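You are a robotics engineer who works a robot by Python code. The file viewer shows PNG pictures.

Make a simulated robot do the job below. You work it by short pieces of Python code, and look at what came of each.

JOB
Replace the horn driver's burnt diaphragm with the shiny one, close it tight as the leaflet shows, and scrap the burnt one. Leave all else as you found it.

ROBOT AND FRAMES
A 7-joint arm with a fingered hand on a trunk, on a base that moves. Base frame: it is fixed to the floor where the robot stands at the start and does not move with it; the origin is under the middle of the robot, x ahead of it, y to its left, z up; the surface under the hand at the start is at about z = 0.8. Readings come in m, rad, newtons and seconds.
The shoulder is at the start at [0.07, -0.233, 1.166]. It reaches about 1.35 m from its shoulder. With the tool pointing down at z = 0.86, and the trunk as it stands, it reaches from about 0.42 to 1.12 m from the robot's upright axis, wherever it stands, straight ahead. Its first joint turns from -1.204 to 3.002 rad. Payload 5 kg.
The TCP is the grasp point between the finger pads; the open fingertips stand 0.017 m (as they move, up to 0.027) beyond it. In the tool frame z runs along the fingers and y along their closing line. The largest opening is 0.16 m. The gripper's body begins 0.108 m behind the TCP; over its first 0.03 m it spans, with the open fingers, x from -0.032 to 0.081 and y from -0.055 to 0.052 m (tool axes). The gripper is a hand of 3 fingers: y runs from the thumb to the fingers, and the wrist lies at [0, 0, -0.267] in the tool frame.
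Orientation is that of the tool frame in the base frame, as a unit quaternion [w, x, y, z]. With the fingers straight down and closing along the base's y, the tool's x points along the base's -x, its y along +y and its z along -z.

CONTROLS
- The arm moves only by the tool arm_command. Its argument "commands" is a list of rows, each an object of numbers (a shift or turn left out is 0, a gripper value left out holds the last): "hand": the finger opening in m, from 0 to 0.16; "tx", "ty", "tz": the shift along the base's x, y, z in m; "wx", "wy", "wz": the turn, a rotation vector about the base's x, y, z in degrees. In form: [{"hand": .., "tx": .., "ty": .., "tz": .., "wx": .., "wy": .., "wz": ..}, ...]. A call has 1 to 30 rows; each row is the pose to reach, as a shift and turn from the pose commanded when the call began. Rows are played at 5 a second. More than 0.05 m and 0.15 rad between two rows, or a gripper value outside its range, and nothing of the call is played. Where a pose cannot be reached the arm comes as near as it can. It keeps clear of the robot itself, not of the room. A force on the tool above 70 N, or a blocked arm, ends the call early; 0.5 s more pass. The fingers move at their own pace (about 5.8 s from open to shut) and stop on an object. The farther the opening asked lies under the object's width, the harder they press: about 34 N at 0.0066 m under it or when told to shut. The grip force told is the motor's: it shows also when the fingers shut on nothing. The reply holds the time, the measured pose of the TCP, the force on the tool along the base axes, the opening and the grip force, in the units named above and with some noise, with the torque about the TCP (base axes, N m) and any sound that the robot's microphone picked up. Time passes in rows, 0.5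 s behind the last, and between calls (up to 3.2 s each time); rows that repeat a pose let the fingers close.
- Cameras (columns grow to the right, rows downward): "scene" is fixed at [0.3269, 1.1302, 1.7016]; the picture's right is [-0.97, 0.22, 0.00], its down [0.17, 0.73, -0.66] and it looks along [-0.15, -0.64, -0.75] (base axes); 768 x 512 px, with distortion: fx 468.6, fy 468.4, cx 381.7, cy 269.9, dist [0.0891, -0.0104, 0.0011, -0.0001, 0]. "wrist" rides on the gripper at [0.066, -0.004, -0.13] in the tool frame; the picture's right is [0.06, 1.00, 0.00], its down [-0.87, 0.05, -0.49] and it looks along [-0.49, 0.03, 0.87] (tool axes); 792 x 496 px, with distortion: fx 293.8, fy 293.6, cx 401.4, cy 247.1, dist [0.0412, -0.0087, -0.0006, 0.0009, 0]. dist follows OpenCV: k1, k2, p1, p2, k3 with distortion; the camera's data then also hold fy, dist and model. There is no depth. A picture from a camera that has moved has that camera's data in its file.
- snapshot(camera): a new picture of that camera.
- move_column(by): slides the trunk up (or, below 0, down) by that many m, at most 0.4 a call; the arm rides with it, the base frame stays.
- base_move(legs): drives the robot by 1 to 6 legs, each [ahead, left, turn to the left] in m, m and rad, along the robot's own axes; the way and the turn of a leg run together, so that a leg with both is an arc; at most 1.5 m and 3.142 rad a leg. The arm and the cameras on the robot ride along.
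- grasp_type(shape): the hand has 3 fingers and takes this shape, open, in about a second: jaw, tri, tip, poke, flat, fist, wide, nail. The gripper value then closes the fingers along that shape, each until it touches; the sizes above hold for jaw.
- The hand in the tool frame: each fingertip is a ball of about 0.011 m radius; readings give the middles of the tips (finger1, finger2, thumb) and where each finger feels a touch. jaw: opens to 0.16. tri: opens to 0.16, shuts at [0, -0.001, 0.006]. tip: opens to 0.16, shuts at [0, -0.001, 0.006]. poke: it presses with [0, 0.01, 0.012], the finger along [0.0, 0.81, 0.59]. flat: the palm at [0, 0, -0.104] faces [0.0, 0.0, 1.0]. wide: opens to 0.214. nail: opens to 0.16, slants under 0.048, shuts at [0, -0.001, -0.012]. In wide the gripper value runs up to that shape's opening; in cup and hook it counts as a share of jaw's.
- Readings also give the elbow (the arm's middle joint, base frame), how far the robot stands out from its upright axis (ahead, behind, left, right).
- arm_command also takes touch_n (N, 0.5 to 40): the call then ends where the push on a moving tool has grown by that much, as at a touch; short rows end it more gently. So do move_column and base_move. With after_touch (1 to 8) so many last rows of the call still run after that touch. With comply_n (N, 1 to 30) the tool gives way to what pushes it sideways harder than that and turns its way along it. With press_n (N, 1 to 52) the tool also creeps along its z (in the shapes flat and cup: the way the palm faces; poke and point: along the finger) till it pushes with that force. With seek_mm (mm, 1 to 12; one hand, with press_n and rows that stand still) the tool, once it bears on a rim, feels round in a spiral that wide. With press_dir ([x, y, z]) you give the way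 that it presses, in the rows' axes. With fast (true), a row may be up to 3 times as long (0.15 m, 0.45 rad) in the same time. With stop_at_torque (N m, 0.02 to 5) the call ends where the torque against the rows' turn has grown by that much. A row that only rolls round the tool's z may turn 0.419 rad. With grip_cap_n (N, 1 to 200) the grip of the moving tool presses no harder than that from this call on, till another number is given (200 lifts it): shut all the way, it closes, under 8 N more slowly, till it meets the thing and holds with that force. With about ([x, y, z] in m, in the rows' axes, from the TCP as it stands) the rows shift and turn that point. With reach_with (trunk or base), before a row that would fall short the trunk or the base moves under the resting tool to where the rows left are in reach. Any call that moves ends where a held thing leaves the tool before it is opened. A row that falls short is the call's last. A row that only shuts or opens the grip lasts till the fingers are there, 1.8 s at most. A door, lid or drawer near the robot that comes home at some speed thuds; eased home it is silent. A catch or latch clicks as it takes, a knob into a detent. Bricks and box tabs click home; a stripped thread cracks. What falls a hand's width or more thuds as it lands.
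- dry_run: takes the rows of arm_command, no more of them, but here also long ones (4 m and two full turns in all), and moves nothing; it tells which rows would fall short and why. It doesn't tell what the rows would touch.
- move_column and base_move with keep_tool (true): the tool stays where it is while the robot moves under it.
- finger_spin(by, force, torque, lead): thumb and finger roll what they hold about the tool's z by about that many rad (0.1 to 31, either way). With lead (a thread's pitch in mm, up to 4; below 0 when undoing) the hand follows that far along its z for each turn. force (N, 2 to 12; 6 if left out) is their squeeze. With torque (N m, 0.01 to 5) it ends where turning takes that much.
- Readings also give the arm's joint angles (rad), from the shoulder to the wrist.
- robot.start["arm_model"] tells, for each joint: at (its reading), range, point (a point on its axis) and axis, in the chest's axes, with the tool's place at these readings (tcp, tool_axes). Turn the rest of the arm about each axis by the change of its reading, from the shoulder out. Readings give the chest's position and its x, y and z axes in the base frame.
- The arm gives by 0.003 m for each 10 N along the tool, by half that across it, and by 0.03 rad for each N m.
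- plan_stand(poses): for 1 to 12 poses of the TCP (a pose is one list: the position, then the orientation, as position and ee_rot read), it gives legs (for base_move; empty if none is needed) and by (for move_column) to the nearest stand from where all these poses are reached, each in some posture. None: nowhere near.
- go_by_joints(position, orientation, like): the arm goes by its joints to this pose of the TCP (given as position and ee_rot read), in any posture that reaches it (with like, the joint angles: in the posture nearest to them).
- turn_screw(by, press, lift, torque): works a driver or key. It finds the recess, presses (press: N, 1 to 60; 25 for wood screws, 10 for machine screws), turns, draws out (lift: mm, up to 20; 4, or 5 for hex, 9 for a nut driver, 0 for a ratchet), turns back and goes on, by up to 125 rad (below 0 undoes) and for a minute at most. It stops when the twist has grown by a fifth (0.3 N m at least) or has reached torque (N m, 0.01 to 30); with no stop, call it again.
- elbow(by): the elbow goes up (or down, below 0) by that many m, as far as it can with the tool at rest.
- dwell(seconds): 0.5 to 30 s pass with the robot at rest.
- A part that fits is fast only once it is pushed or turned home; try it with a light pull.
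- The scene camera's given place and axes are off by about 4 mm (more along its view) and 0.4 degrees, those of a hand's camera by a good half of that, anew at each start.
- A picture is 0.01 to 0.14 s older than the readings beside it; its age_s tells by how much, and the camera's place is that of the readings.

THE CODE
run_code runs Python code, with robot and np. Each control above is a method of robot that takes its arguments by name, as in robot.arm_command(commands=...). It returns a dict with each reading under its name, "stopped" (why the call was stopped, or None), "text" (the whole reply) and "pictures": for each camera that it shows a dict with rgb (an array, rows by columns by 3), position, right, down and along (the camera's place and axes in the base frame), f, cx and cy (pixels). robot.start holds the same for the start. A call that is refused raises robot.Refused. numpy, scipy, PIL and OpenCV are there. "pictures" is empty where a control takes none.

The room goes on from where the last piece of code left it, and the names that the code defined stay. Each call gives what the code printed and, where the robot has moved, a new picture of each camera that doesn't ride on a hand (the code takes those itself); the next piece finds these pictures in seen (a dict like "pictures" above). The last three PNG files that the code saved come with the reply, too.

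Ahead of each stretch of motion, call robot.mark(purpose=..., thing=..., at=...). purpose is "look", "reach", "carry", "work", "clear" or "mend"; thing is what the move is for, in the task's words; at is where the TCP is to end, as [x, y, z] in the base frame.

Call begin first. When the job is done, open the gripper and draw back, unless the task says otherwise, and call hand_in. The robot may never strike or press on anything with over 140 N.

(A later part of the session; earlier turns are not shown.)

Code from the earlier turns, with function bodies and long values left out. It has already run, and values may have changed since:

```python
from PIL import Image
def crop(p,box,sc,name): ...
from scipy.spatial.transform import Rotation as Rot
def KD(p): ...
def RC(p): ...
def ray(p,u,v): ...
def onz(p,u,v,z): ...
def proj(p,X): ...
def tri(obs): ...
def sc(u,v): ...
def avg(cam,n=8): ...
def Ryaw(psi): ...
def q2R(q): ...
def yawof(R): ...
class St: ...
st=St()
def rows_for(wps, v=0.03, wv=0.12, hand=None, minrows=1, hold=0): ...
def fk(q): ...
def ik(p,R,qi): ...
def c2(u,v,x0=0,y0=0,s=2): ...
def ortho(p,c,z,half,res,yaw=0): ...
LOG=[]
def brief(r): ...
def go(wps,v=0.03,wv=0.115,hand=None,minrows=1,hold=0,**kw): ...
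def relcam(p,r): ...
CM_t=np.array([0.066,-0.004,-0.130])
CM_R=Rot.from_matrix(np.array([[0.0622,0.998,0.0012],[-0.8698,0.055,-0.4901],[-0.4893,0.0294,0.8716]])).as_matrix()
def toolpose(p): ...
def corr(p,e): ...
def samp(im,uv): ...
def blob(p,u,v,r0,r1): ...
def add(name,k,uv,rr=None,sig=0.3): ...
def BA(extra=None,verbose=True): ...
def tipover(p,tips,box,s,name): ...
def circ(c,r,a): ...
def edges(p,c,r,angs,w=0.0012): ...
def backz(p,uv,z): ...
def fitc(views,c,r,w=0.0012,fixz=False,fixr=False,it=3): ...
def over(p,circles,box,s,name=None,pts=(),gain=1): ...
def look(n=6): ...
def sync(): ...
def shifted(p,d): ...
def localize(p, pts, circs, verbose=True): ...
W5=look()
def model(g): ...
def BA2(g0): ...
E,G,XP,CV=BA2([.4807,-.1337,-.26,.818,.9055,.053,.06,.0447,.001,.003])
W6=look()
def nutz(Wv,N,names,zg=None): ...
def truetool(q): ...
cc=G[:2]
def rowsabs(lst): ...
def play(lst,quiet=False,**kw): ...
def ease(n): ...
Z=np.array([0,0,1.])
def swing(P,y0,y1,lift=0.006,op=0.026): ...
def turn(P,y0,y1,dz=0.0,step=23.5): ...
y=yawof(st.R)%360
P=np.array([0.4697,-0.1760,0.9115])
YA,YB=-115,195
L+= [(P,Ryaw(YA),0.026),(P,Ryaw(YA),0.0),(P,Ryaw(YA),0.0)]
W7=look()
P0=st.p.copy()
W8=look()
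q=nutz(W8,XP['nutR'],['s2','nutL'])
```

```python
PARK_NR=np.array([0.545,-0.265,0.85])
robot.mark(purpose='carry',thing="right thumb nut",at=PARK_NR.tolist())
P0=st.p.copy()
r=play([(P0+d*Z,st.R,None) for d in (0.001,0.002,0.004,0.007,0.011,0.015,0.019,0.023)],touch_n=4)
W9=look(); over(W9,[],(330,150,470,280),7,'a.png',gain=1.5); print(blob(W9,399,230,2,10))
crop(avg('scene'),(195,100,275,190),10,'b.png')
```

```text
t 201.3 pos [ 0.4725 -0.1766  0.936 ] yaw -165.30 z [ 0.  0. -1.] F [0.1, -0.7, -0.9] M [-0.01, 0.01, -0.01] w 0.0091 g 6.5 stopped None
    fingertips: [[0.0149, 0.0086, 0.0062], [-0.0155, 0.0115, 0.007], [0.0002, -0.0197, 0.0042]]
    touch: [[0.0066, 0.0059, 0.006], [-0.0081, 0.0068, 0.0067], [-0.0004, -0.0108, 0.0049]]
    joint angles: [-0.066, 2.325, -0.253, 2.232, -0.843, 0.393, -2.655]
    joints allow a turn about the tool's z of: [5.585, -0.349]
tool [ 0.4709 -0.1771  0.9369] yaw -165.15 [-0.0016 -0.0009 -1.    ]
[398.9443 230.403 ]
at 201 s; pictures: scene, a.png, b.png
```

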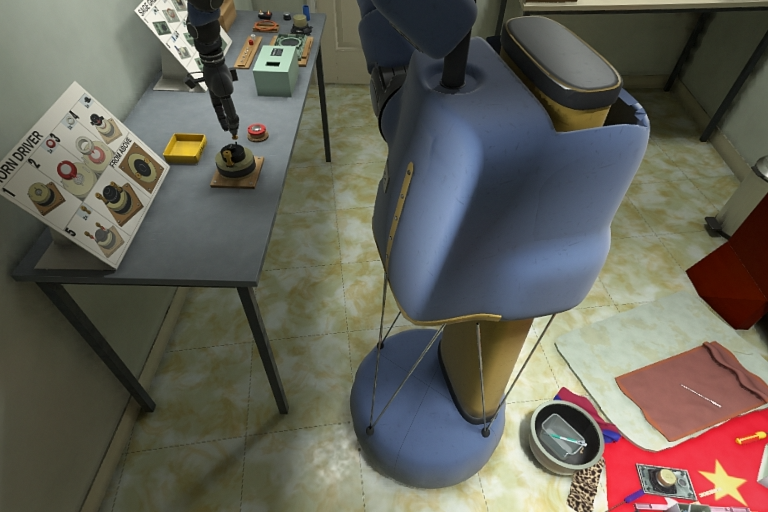

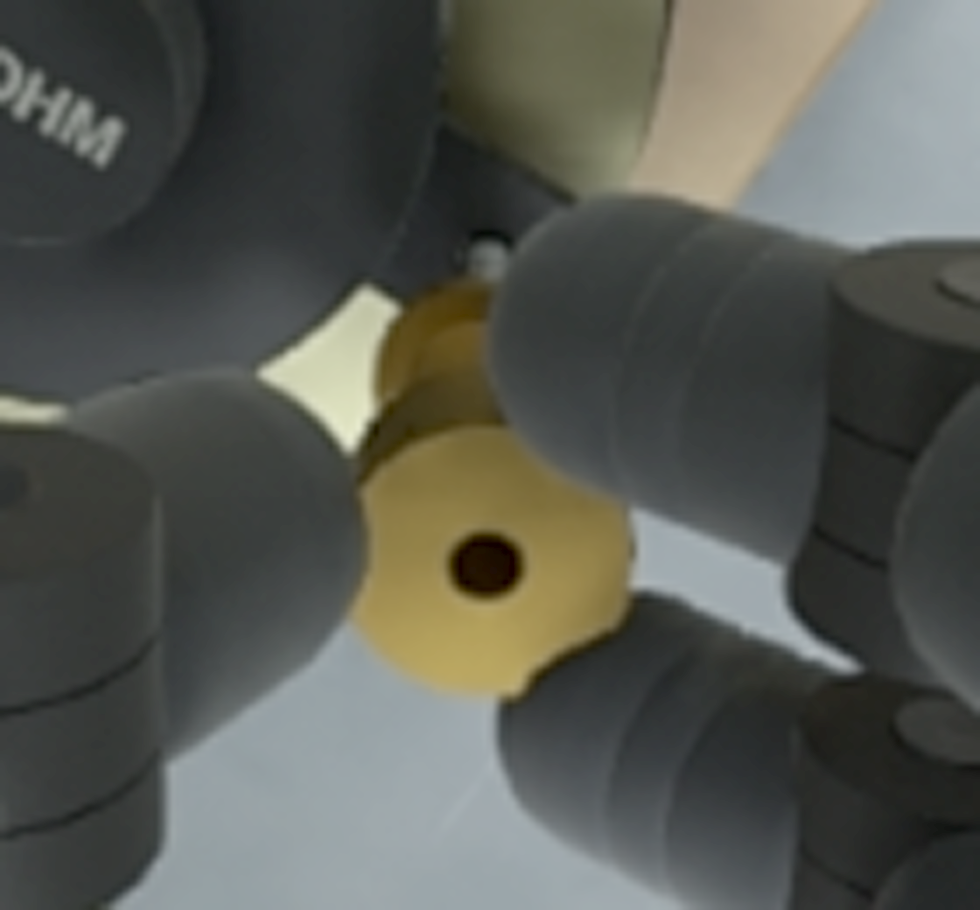

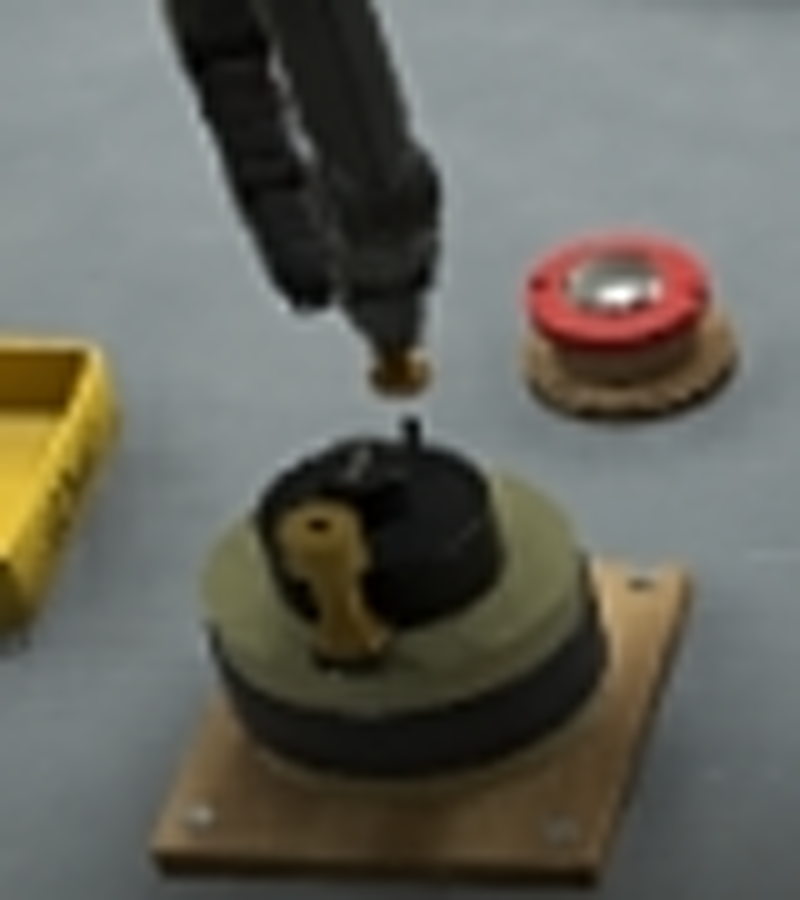

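```python
TH=G[2]; EU=np.array([np.cos(TH),np.sin(TH),0]); EV=np.array([-np.sin(TH),np.cos(TH),0]); C0=np.array([G[0],G[1],0])
def B(u,v,z): return C0+u*EU+v*EV+z*Z
from scipy.interpolate import PchipInterpolator
def path(wps,y0,hand=None,v=0.03,wv=7.6,nmin=2):
    # wps: list of (pos,yaw); smooth spline with eased ends
    A=np.array([np.r_[st.p,y0]]+[np.r_[p,y] for p,y in wps])
    d=np.maximum(np.linalg.norm(np.diff(A[:,:3],axis=0),axis=1)/v,abs(np.diff(A[:,3]))/wv)+1e-6
    s=np.r_[0,np.cumsum(d)]; f=PchipInterpolator(s,A); F=f(np.linspace(0,s[-1],600))
    d2=np.maximum(np.linalg.norm(np.diff(F[:,:3],axis=0),axis=1)/v,abs(np.diff(F[:,3]))/wv); s2=np.r_[0,np.cumsum(d2)]
    n=max(nmin,int(np.ceil(s2[-1]))+1)
    Q=np.array([np.interp(ease(n)*s2[-1],s2,F[:,i]) for i in range(4)]).T
    return [(a[:3],Ryaw(a[3]),hand) for a in Q]
def line(p,step,hand=None,R=None):
    p=np.array(p,float); n=max(1,int(np.ceil(np.linalg.norm(p-st.p)/step)))
    return [(st.p+(p-st.p)*k/n,st.R if R is None else R,hand) for k in range(1,n+1)]
PARK_NR=B(0.065,-0.125,0.846)
robot.mark(purpose='carry',thing="right thumb nut",at=PARK_NR.tolist())
r=play(path([(B(0.03,-0.09,0.935),150),(PARK_NR+0.045*Z,90),(PARK_NR+0.014*Z,75)],195))
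r=play(line(PARK_NR-0.014*Z,0.0015),touch_n=2)
W10=look(); over(W10,[],(330,150,470,280),7,'a.png',gain=1.5); print(blob(W10,399,230,2,10))
crop(avg('scene'),(175,100,275,190),10,'b.png')
```

```text
t 205.2 pos [ 0.5137 -0.2696  0.8609] yaw 74.89 z [ 0.  0. -1.] F [0.2, 0.1, 0.1] M [0.02, 0.04, 0.01] w 0.0092 g 6.9 stopped None
    fingertips: [[0.0149, 0.0086, 0.0062], [-0.0155, 0.0115, 0.007], [0.0002, -0.0197, 0.0042]]
    touch: [[0.0073, 0.0063, 0.0059], [-0.0079, 0.007, 0.0066], [-0.001, -0.0104, 0.0046]]
    joint angles: [-0.157, 2.07, -0.192, 2.009, -1.033, 0.29, -0.791]
    joints allow a turn about the tool's z of: [3.84, -2.269]
t 208.6 pos [ 0.5135 -0.2696  0.8418] yaw 75.05 z [-0.002 -0.001 -1.   ] F [0.6, -0.1, -0.7] M [0.0, 0.0, -0.01] w 0.0107 g 8.9 stopped stopped in row 14: the force on the tool changed by as much as was asked; the commanded pose now lies on the row's line, as far along as the tool got
    fingertips: [[0.0149, 0.0086, 0.0062], [-0.0154, 0.0115, 0.0063], [0.0002, -0.0197, 0.0042]]
    touch: [[0.0074, 0.0066, 0.0066], [-0.0083, 0.0066, 0.0062], [-0.0005, -0.0102, 0.0045]]
    joint angles: [-0.19, 2.054, -0.185, 2.005, -1.021, 0.265, -0.791]
    joints allow a turn about the tool's z of: [3.84, -2.269]
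    stopped in row 14: the force on the tool changed by as much as was asked; the commanded pose now lies on the row's line, as far along as the tool got
tool [ 0.5128 -0.2689  0.8427] yaw 74.99 [-0.0027  0.0027 -1.    ]
[398.9333 230.8056]
at 209 s; pictures: scene, a.png, b.png
```

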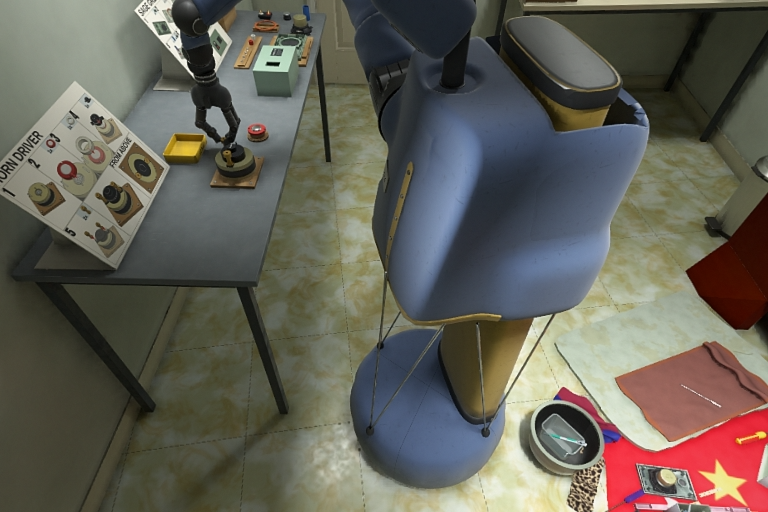

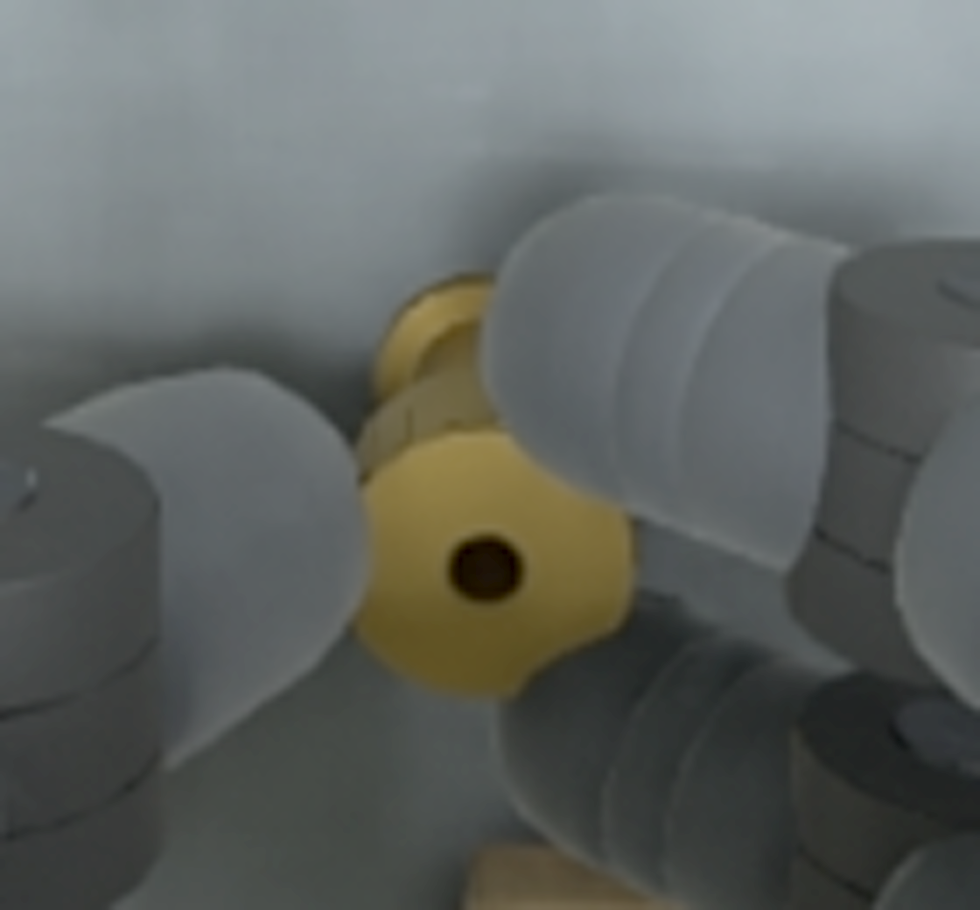

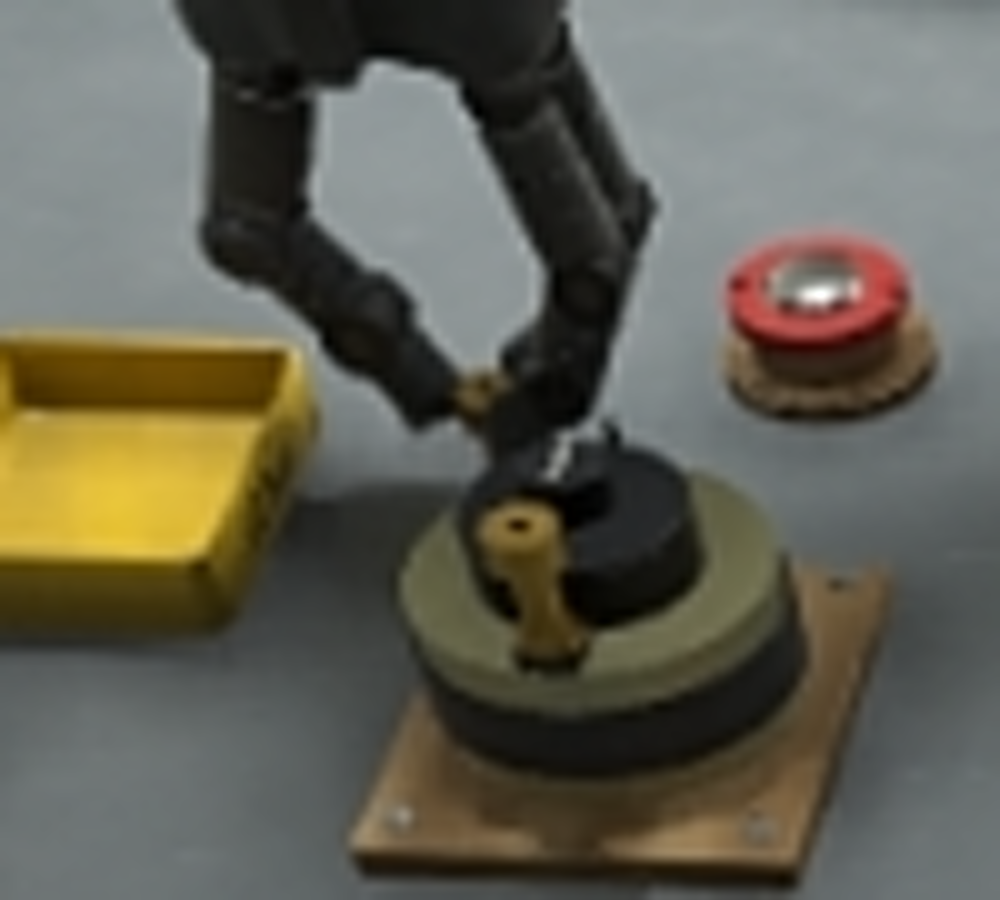

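```python
from scipy.ndimage import gaussian_filter
def hp(im): 
    g=im.astype(float).mean(2); return gaussian_filter(g,1.0)-gaussian_filter(g,6)
for c,(ka,kb) in [((0.49,-0.29),('5','A')),((0.49,-0.29),('1','A')),((0.49,-0.29),('5','2')),((0.49,-0.29),('5','1'))]:
    zs=np.arange(0.795,0.815,0.001); sc_=[]
    for z in zs:
        a=hp(ortho(CV[ka],c,z,0.035,0.0007)); b=hp(ortho(CV[kb],c,z,0.035,0.0007)); sc_.append((a*b).sum()/np.sqrt((a*a).sum()*(b*b).sum()))
    print(ka,kb,zs[np.argmax(sc_)],max(sc_))
nl=XP['nutL']
over(CV['5'],[(nl,.0106),(nl-.015*Z,.0106),(nl-.036*Z,.0085),(nl-.039*Z,.0085),(nl-.044*Z,.0085)],(180,90,290,180),10,'a.png',gain=1.8);
```

```text
5 A 0.81 0.1405256387940391
1 A 0.804 0.6334837425821389
5 2 0.803 0.02817078207117016
5 1 0.8 0.1669366799270158
at 209 s; pictures: a.png
```

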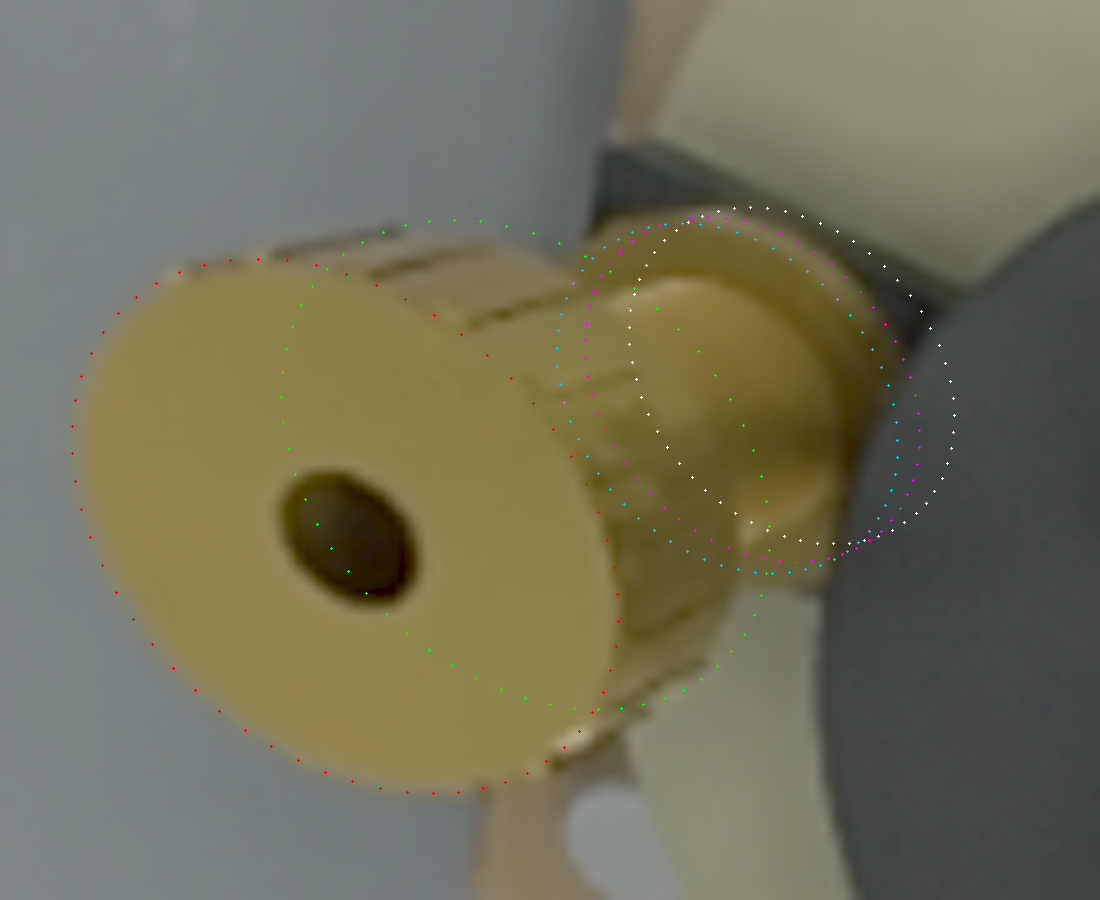

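```python
st.p=np.array([PARK_NR[0]+0.001,PARK_NR[1]+0.0005,0.8422]); st.R=Ryaw(75); PARK_NR=st.p.copy()
robot.mark(purpose='clear',thing="right thumb nut",at=(PARK_NR+0.03*Z).tolist())
r=play([(st.p,st.R,0.03)]+line(PARK_NR+0.03*Z,0.012,0.03))
W11=look(); over(W11,[],(330,130,470,280),6,'a.png',gain=1.3); print(backz(W11,[blob(W11,*proj(W11,PARK_NR)[0],2,9)],0.8422))
NL=XP['nutL'].copy()
robot.mark(purpose='reach',thing="left thumb nut",at=[NL[0],NL[1],0.9095])
r=play(path([(B(0.055,-0.10,0.925),35),(B(0.02,-0.02,0.95),-50),([NL[0],NL[1],0.935],-115)],75,0.026,wv=8.2))
W12=look(); crop(W12,(0,0,792,496),2,'b.png')
```

```text
t 210.6 pos [ 0.5123 -0.269   0.873 ] yaw 75.05 z [-0.    -0.003 -1.   ] F [-0.1, -0.2, 0.5] M [0.02, -0.02, -0.04] w 0.0322 g 0.1 stopped None
    fingertips: [[0.015, 0.0263, 0.0057], [-0.0149, 0.0256, 0.006], [0.0003, -0.0274, 0.004]]
    joint angles: [-0.141, 2.08, -0.192, 2.009, -1.044, 0.305, -0.794]
    joints allow a turn about the tool's z of: [3.84, -2.269]
tool [ 0.5121 -0.2685  0.8716] yaw 75.04 [-0.0012  0.0014 -1.    ]
[[ 0.5124 -0.2696  0.8422]]
t 216.0 pos [ 0.4924 -0.0915  0.9346] yaw -114.91 z [-0.003  0.008 -1.   ] F [0.2, -1.3, -0.4] M [0.03, 0.0, 0.02] w 0.0255 g 0.1 stopped None
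    fingertips: [[0.0158, 0.0233, 0.0067], [-0.0157, 0.0232, 0.0061], [-0.0002, -0.0248, 0.005]]
    joint angles: [-0.232, 2.08, 0.211, 2.288, -1.192, 0.333, 2.909]
    joints allow a turn about the tool's z of: [0.0, -5.934]
tool [ 0.4914 -0.0915  0.935 ] yaw -115.00 [-0.0027  0.0053 -1.    ]
at 216 s; pictures: scene, a.png, b.png
```

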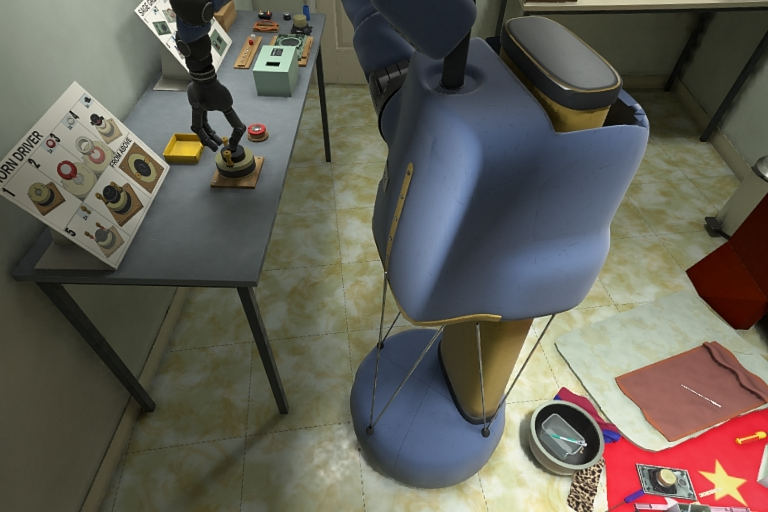

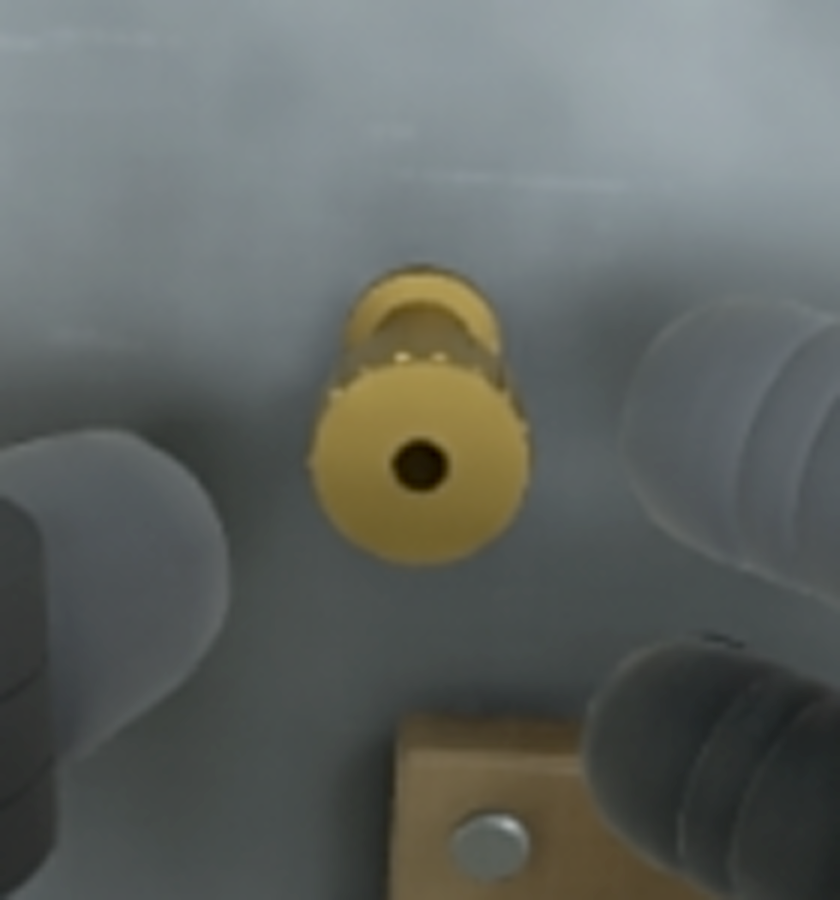

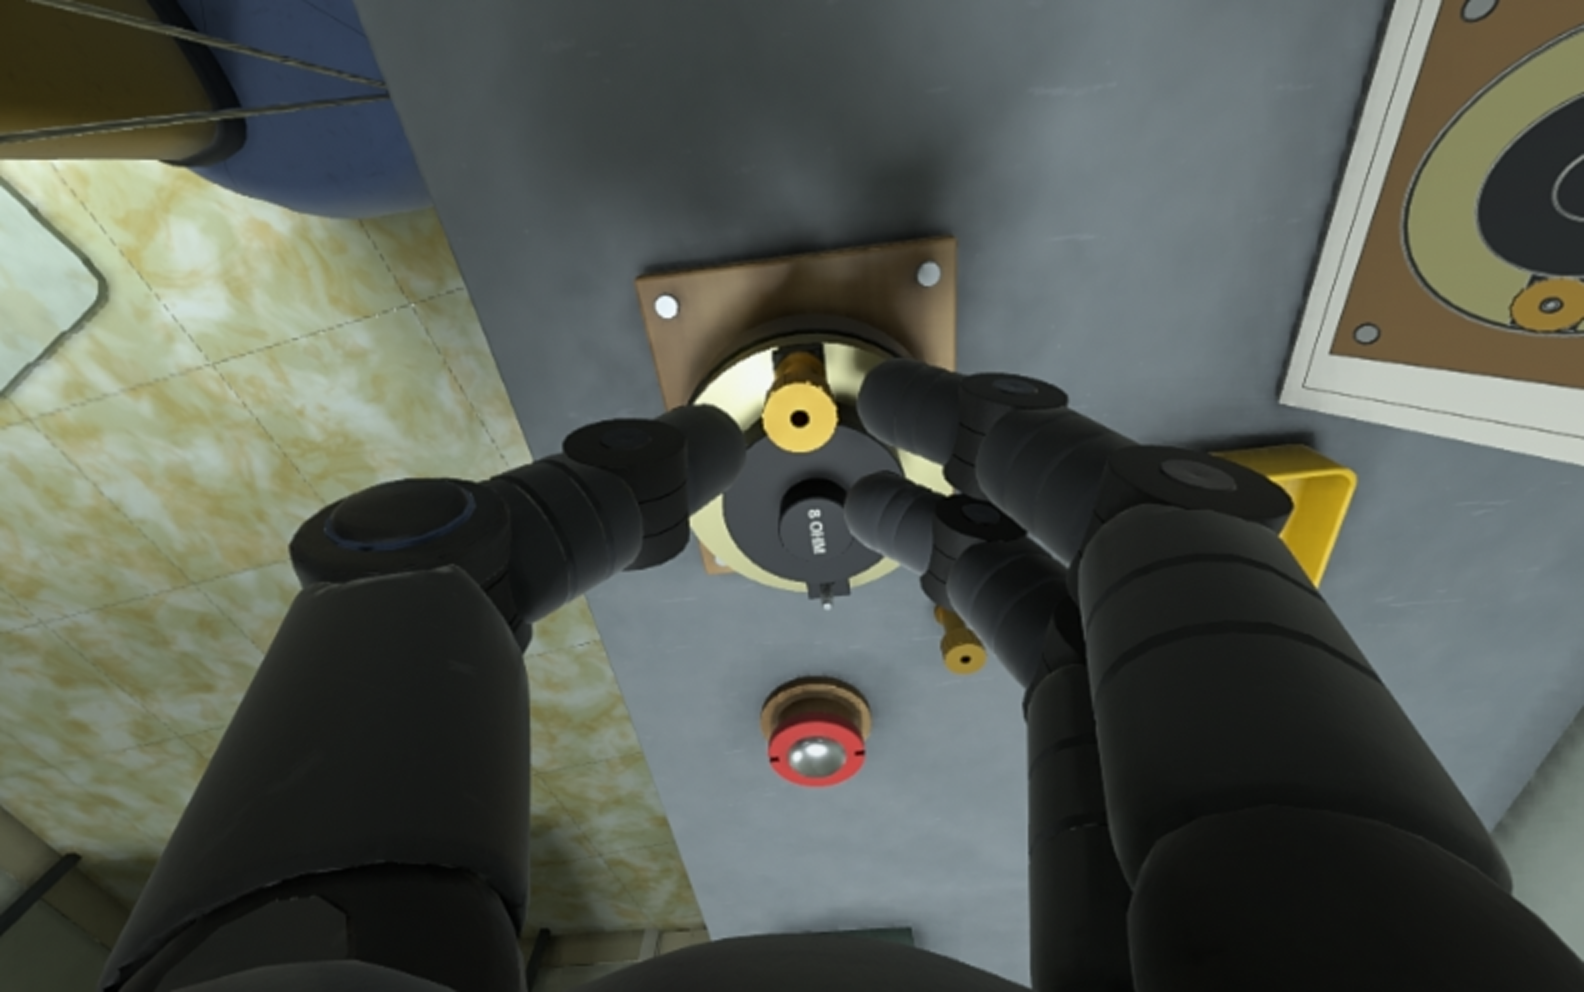

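```python
def loc(Wv,names,circs=()):
    rr=lambda X,rad: (0.45*rad*294/np.linalg.norm(X-Wv['position']),1.9*rad*294/np.linalg.norm(X-Wv['position']))
    q=localize(Wv,[(XP[n],rr(XP[n],0.0027 if n.startswith('nut') else 0.0045)) for n in names],list(circs))
    t,R=truetool(q); print('true tool',t,'yaw %.2f'%yawof(R),R[:,2],'cmd',st.p); return q
q12=loc(W12,['s3','s4','nutL']); st.p=truetool(q12)[0]
YA,YB=-105,205
P=np.array([NL[0],NL[1],0.9090])
r=play(path([(P,YA)],-115,0.026,v=0.009)+[(P,Ryaw(YA),0.0),(P,Ryaw(YA),0.0)],grip_cap_n=16)
robot.mark(purpose='work',thing="left thumb nut",at=P.tolist())
r=play([(P,Ryaw(YA+a),None) for a in (4,10)])
W13=look(); over(W13,[],(330,150,470,280),7,'a.png',gain=1.3); q=nutz(W13,NL,['s3','s4'])
```

```text
loc [ 0.0011 -0.0005  0.      0.0002 -0.0015 -0.0004] cost 1.4 12
true tool [ 0.4927 -0.092   0.935 ] yaw -115.02 [-0.0012  0.0055 -1.    ] cmd [ 0.4923 -0.0909  0.935 ]
t 219.2 pos [ 0.4919 -0.0888  0.9088] yaw -105.11 z [-0.004  0.005 -1.   ] F [-1.6, 0.8, 0.2] M [-0.02, -0.03, -0.03] w 0.011 g 16.0 stopped None
    mean force: [-1.15, 1.02, 0.02]
    fingertips: [[0.0156, 0.0087, 0.0049], [-0.0149, 0.0134, 0.0061], [0.0, -0.0185, 0.0043]]
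    touch: [[0.0071, 0.0065, 0.0054], [-0.0076, 0.008, 0.0061], [-0.0011, -0.0104, 0.0046]]
    joint angles: [-0.279, 2.077, 0.201, 2.295, -1.161, 0.283, 2.745]
    joints allow a turn about the tool's z of: [0.175, -5.76]
t 220.0 pos [ 0.4917 -0.0888  0.9089] yaw -94.94 z [-0.004  0.004 -1.   ] F [-1.5, -0.1, -0.6] M [-0.01, -0.04, -0.04] w 0.0109 g 15.9 stopped None
    fingertips: [[0.0156, 0.0087, 0.0049], [-0.0149, 0.0134, 0.0061], [0.0, -0.0185, 0.0043]]
    touch: [[0.0081, 0.0063, 0.0045], [-0.0092, 0.0078, 0.0065], [-0.0015, -0.0105, 0.0041]]
    joint angles: [-0.278, 2.082, 0.194, 2.295, -1.154, 0.288, 2.571]
    joints allow a turn about the tool's z of: [0.349, -5.585]
tool [ 0.4913 -0.0896  0.9082] yaw -94.97 [-0.004   0.0033 -1.    ]
loc [ 0.0007 -0.0013  0.0001 -0.0006 -0.0005 -0.0009] cost 1.4 10
(array([ 0.4923, -0.0917,  0.906 ,  0.0106]), 0.077, 22)
hole [400.869  230.4812] [ 0.4923 -0.0909  0.9074] rise mm -0.3 tool true [ 0.4921 -0.0909  0.9083]
at 220 s; pictures: scene, a.png
```

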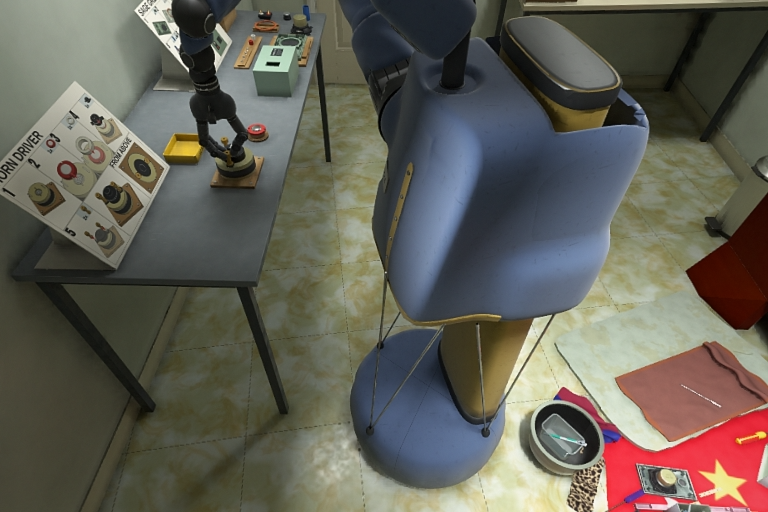

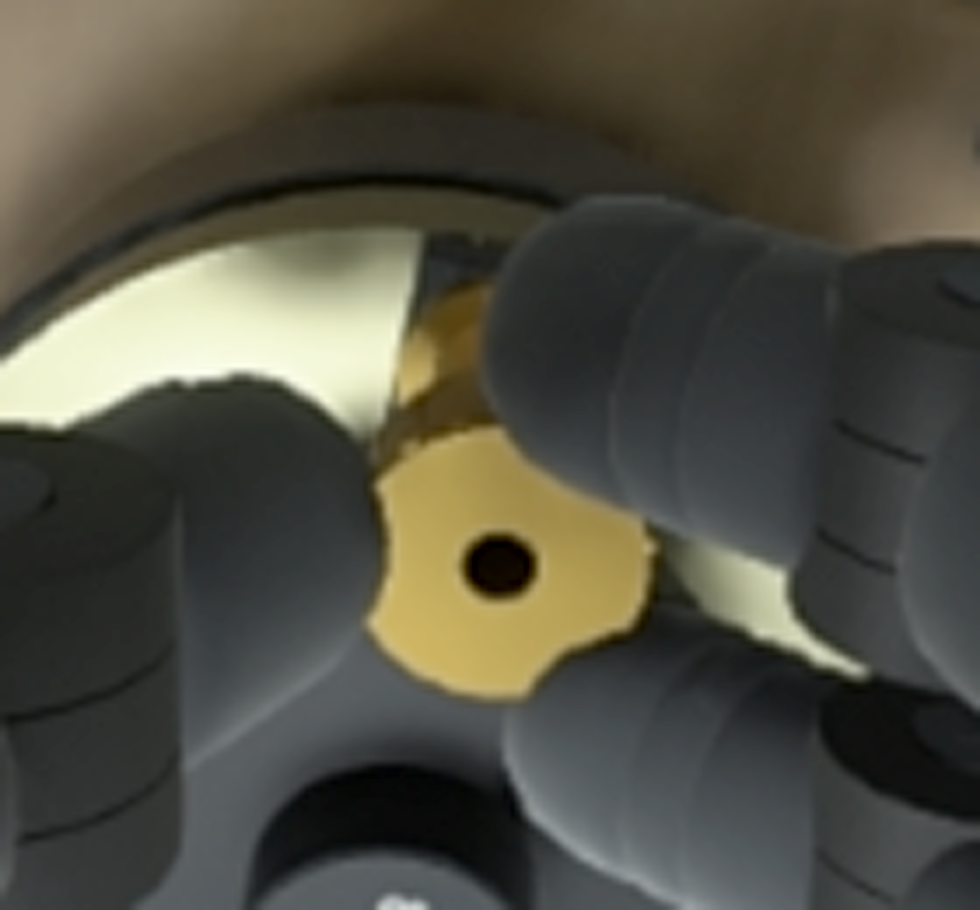

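```python
r=play(turn(P,YA+10,YB,0.0008),grip_cap_n=12)
W14=look(); crop(W14,(0,0,792,496),2,'b.png'); q=nutz(W14,NL,['s2','s4'])
P=st.p.copy()
r=play(swing(P,YB,YA,0.008)+[(P,Ryaw(YA),0.0)],quiet=True)
r=play(turn(P,YA,YB,0.0008))
W15=look(); q=nutz(W15,NL,['s2','s4'])
Image.fromarray(np.hstack([over(Wv,[],(350,160,450,270),7,gain=1.4) for Wv in (W14,W15)])).save('a.png')
```

```text
t 223.3 pos [ 0.494  -0.0894  0.9081] yaw -155.04 z [-0.002 -0.    -1.   ] F [0.6, 3.0, 0.1] M [-0.01, -0.04, -0.04] w 0.0094 g 11.8 stopped None
    fingertips: [[0.015, 0.0102, 0.0067], [-0.0149, 0.0134, 0.0061], [0.0, -0.0185, 0.0043]]
    touch: [[0.0079, 0.0061, 0.0057], [-0.0079, 0.0079, 0.005], [-0.0003, -0.0084, 0.0042]]
    joint angles: [-0.239, 2.272, 0.007, 2.302, -0.902, 0.312, -2.637]
    joints allow a turn about the tool's z of: [5.585, -0.349]
tool [ 0.4908 -0.0898  0.9095] yaw -155.12 [-0.001  -0.0019 -1.    ]
loc [ 0.0013 -0.0005  0.0021 -0.0007 -0.0004 -0.0115] cost 12.7 10
(array([ 0.4905, -0.0911,  0.9066,  0.0106]), 0.112, 21)
hole [401.1388 229.6054] [ 0.4919 -0.0901  0.9095] rise mm 1.8 tool true [ 0.4918 -0.0898  0.9116]
t 233.5 pos [ 0.493  -0.0907  0.9113] yaw -154.71 z [ 0.002  0.    -1.   ] F [1.3, -2.2, -0.4] M [-0.02, -0.01, 0.01] w 0.0101 g 12.3 stopped None
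    fingertips: [[0.0154, 0.0085, 0.0063], [-0.0152, 0.0116, 0.0063], [-0.0006, -0.0188, 0.0044]]
    touch: [[0.0089, 0.004, 0.0059], [-0.01, 0.0052, 0.006], [0.0006, -0.0091, 0.0048]]
    joint angles: [-0.232, 2.269, 0.003, 2.304, -0.902, 0.312, -2.648]
    joints allow a turn about the tool's z of: [5.585, -0.349]
tool [ 0.4917 -0.0886  0.9118] yaw -154.62 [ 0.0017 -0.0007 -1.    ]
loc [ 0.0006 -0.0037 -0.0081 -0.0001 -0.0004  0.0024] cost 15.4 10
(array([ 0.4996, -0.0877,  0.924 ,  0.0106]), 0.314, 21)
hole [396.9405 240.338 ] [ 0.4922 -0.0907  0.9145] rise mm 6.8 tool true [ 0.4924 -0.0925  0.9037]
at 233 s; pictures: scene, b.png, a.png
```

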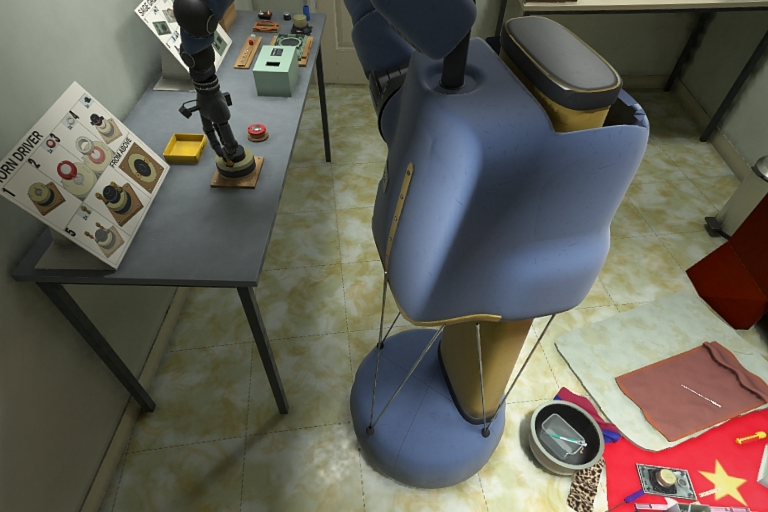

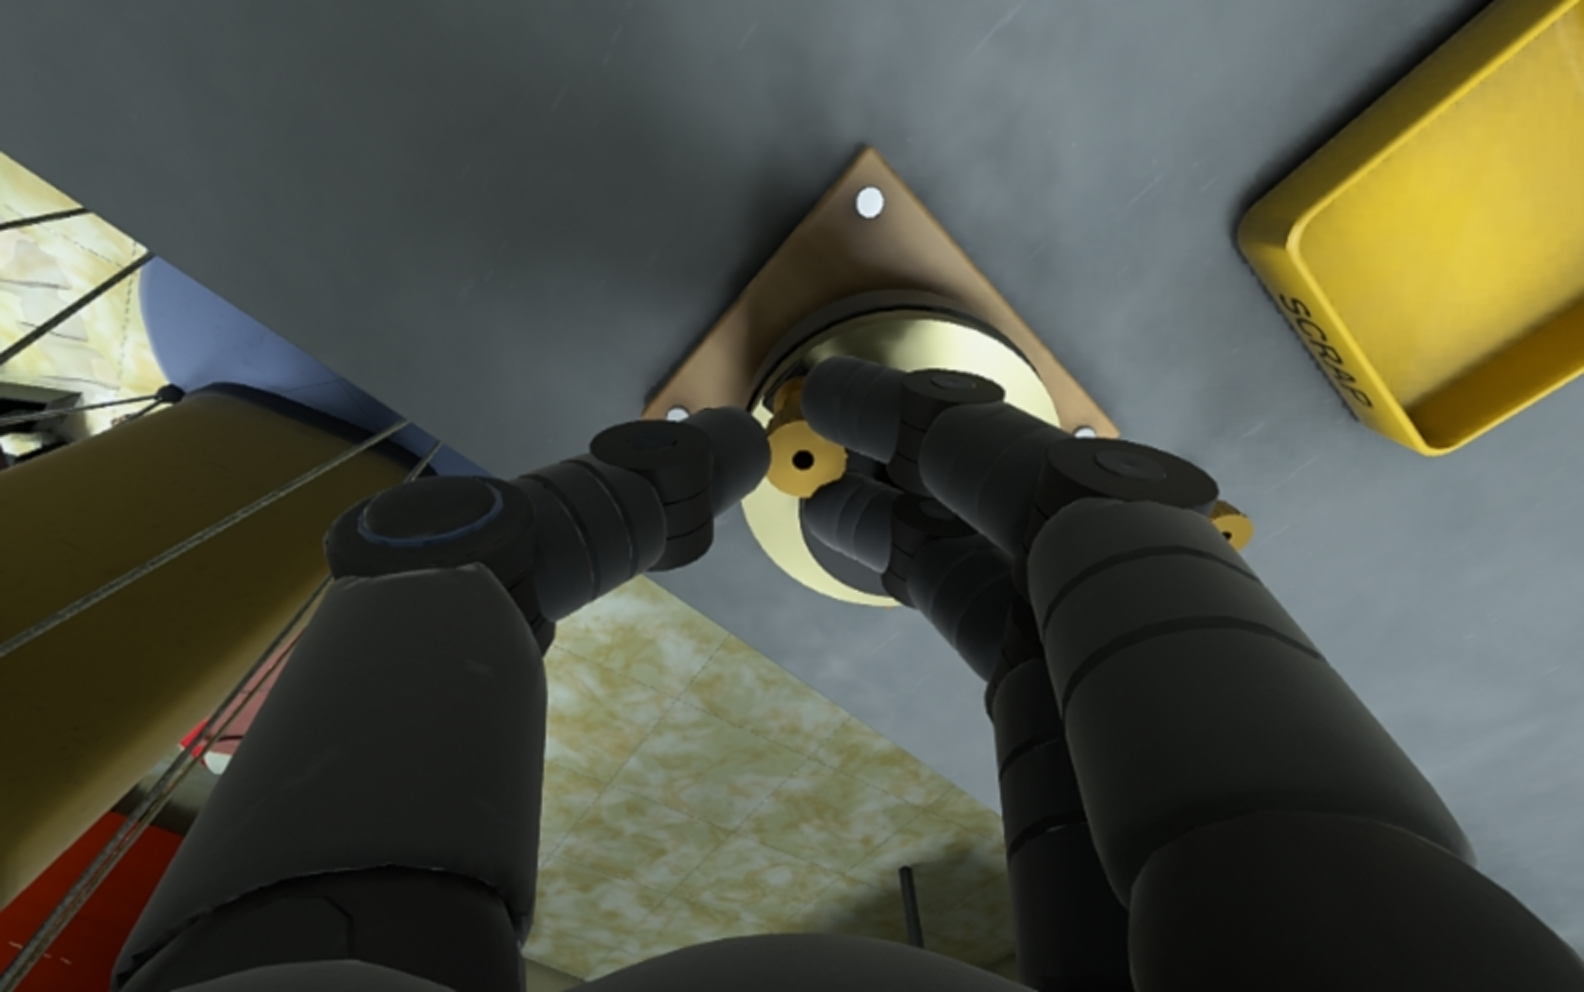

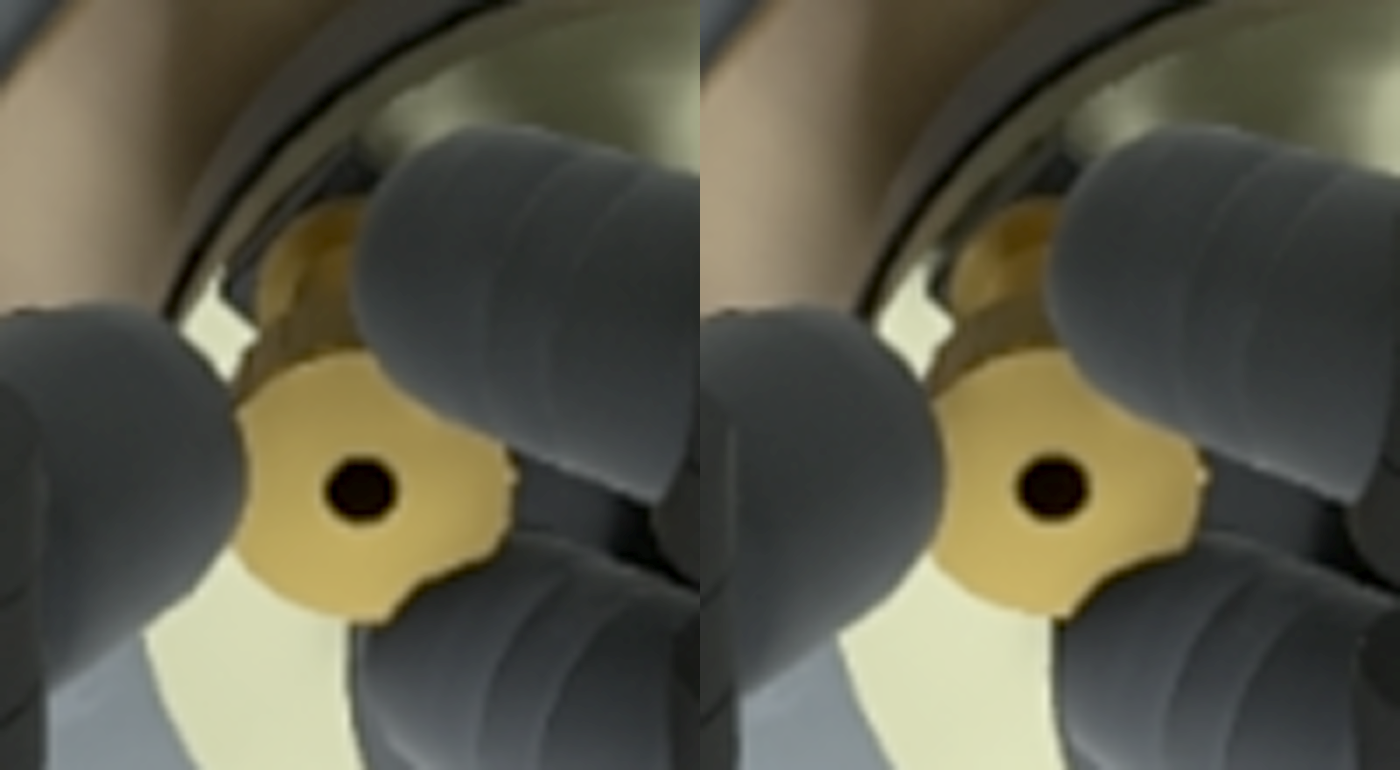

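```python
PL=np.array([G[0],G[1],0.8636])
def rise(Wv,N,names,angs):
    q=loc(Wv,names,[(PL,0.054,angs)] if len(angs) else [])
    b=blob(q,400,230,2,10); o,d=ray(q,*b); t=((N-o)[:2]@d[:2])/(d[:2]@d[:2]); X=o+t*d
    print('hole',b,X,'rise mm %.1f'%((X[2]-N[2])*1000)); return q
for Wv in (W14,W15): rise(Wv,NL,['s4'],np.arange(-30,30,3))
P=st.p+0.0008*Z
r=play(swing(P,YB,YA,0.008)+[(P,Ryaw(YA),0.0)],quiet=True)
r=play(turn(P,YA,YB,0.0008)+[(P+0.0028*Z,Ryaw(YB),None)]*2)
W16=look(); rise(W16,NL,['s4'],np.arange(-30,30,3))
Image.fromarray(np.hstack([over(Wv,[],(350,160,450,270),7,gain=1.4) for Wv in (W15,W16)])).save('a.png')
```

```text
loc [ 0.001  -0.0007  0.0003 -0.0005 -0.0006 -0.0002] cost 2.7 28
true tool [ 0.4919 -0.0906  0.9098] yaw -155.13 [-0.0004 -0.0024 -1.    ] cmd [ 0.4923 -0.0909  0.9106]
hole [401.1402 229.611 ] [ 0.4922 -0.0908  0.9084] rise mm 0.7
loc [ 0.0003 -0.0026 -0.0005 -0.0012 -0.0018 -0.0041] cost 8.2 28
true tool [ 0.4921 -0.0911  0.9113] yaw -154.85 [ 0.0034 -0.0019 -1.    ] cmd [ 0.4923 -0.0909  0.9106]
hole [399.9404 229.296 ] [ 0.4922 -0.0907  0.9095] rise mm 1.8
t 244.0 pos [ 0.4953 -0.0894  0.9143] yaw -154.59 z [ 0.  0. -1.] F [5.2, 0.4, -3.6] M [0.03, -0.05, -0.02] w 0.0064 g 12.3 stopped None
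    fingertips: [[0.0146, 0.0097, 0.0065], [-0.0156, 0.0115, 0.0065], [0.0002, -0.0171, 0.005]]
    touch: [[0.0094, 0.0053, 0.0064], [-0.0094, 0.0058, 0.0069], [-0.0018, -0.008, 0.0073]]
    joint angles: [-0.23, 2.276, 0.003, 2.304, -0.902, 0.319, -2.646]
    joints allow a turn about the tool's z of: [5.585, -0.349]
tool [ 0.4926 -0.0904  0.9128] yaw -154.62 [-0.0007  0.0001 -1.    ]
loc [-0.0005 -0.0007  0.0006 -0.0005 -0.0003 -0.0006] cost 2.4 28
true tool [ 0.4921 -0.0911  0.9134] yaw -154.65 [-0.0004 -0.0004 -1.    ] cmd [ 0.4923 -0.0909  0.9142]
hole [400.1452 227.4847] [ 0.4923 -0.0908  0.9097] rise mm 2.0
at 244 s; pictures: scene, a.png
```

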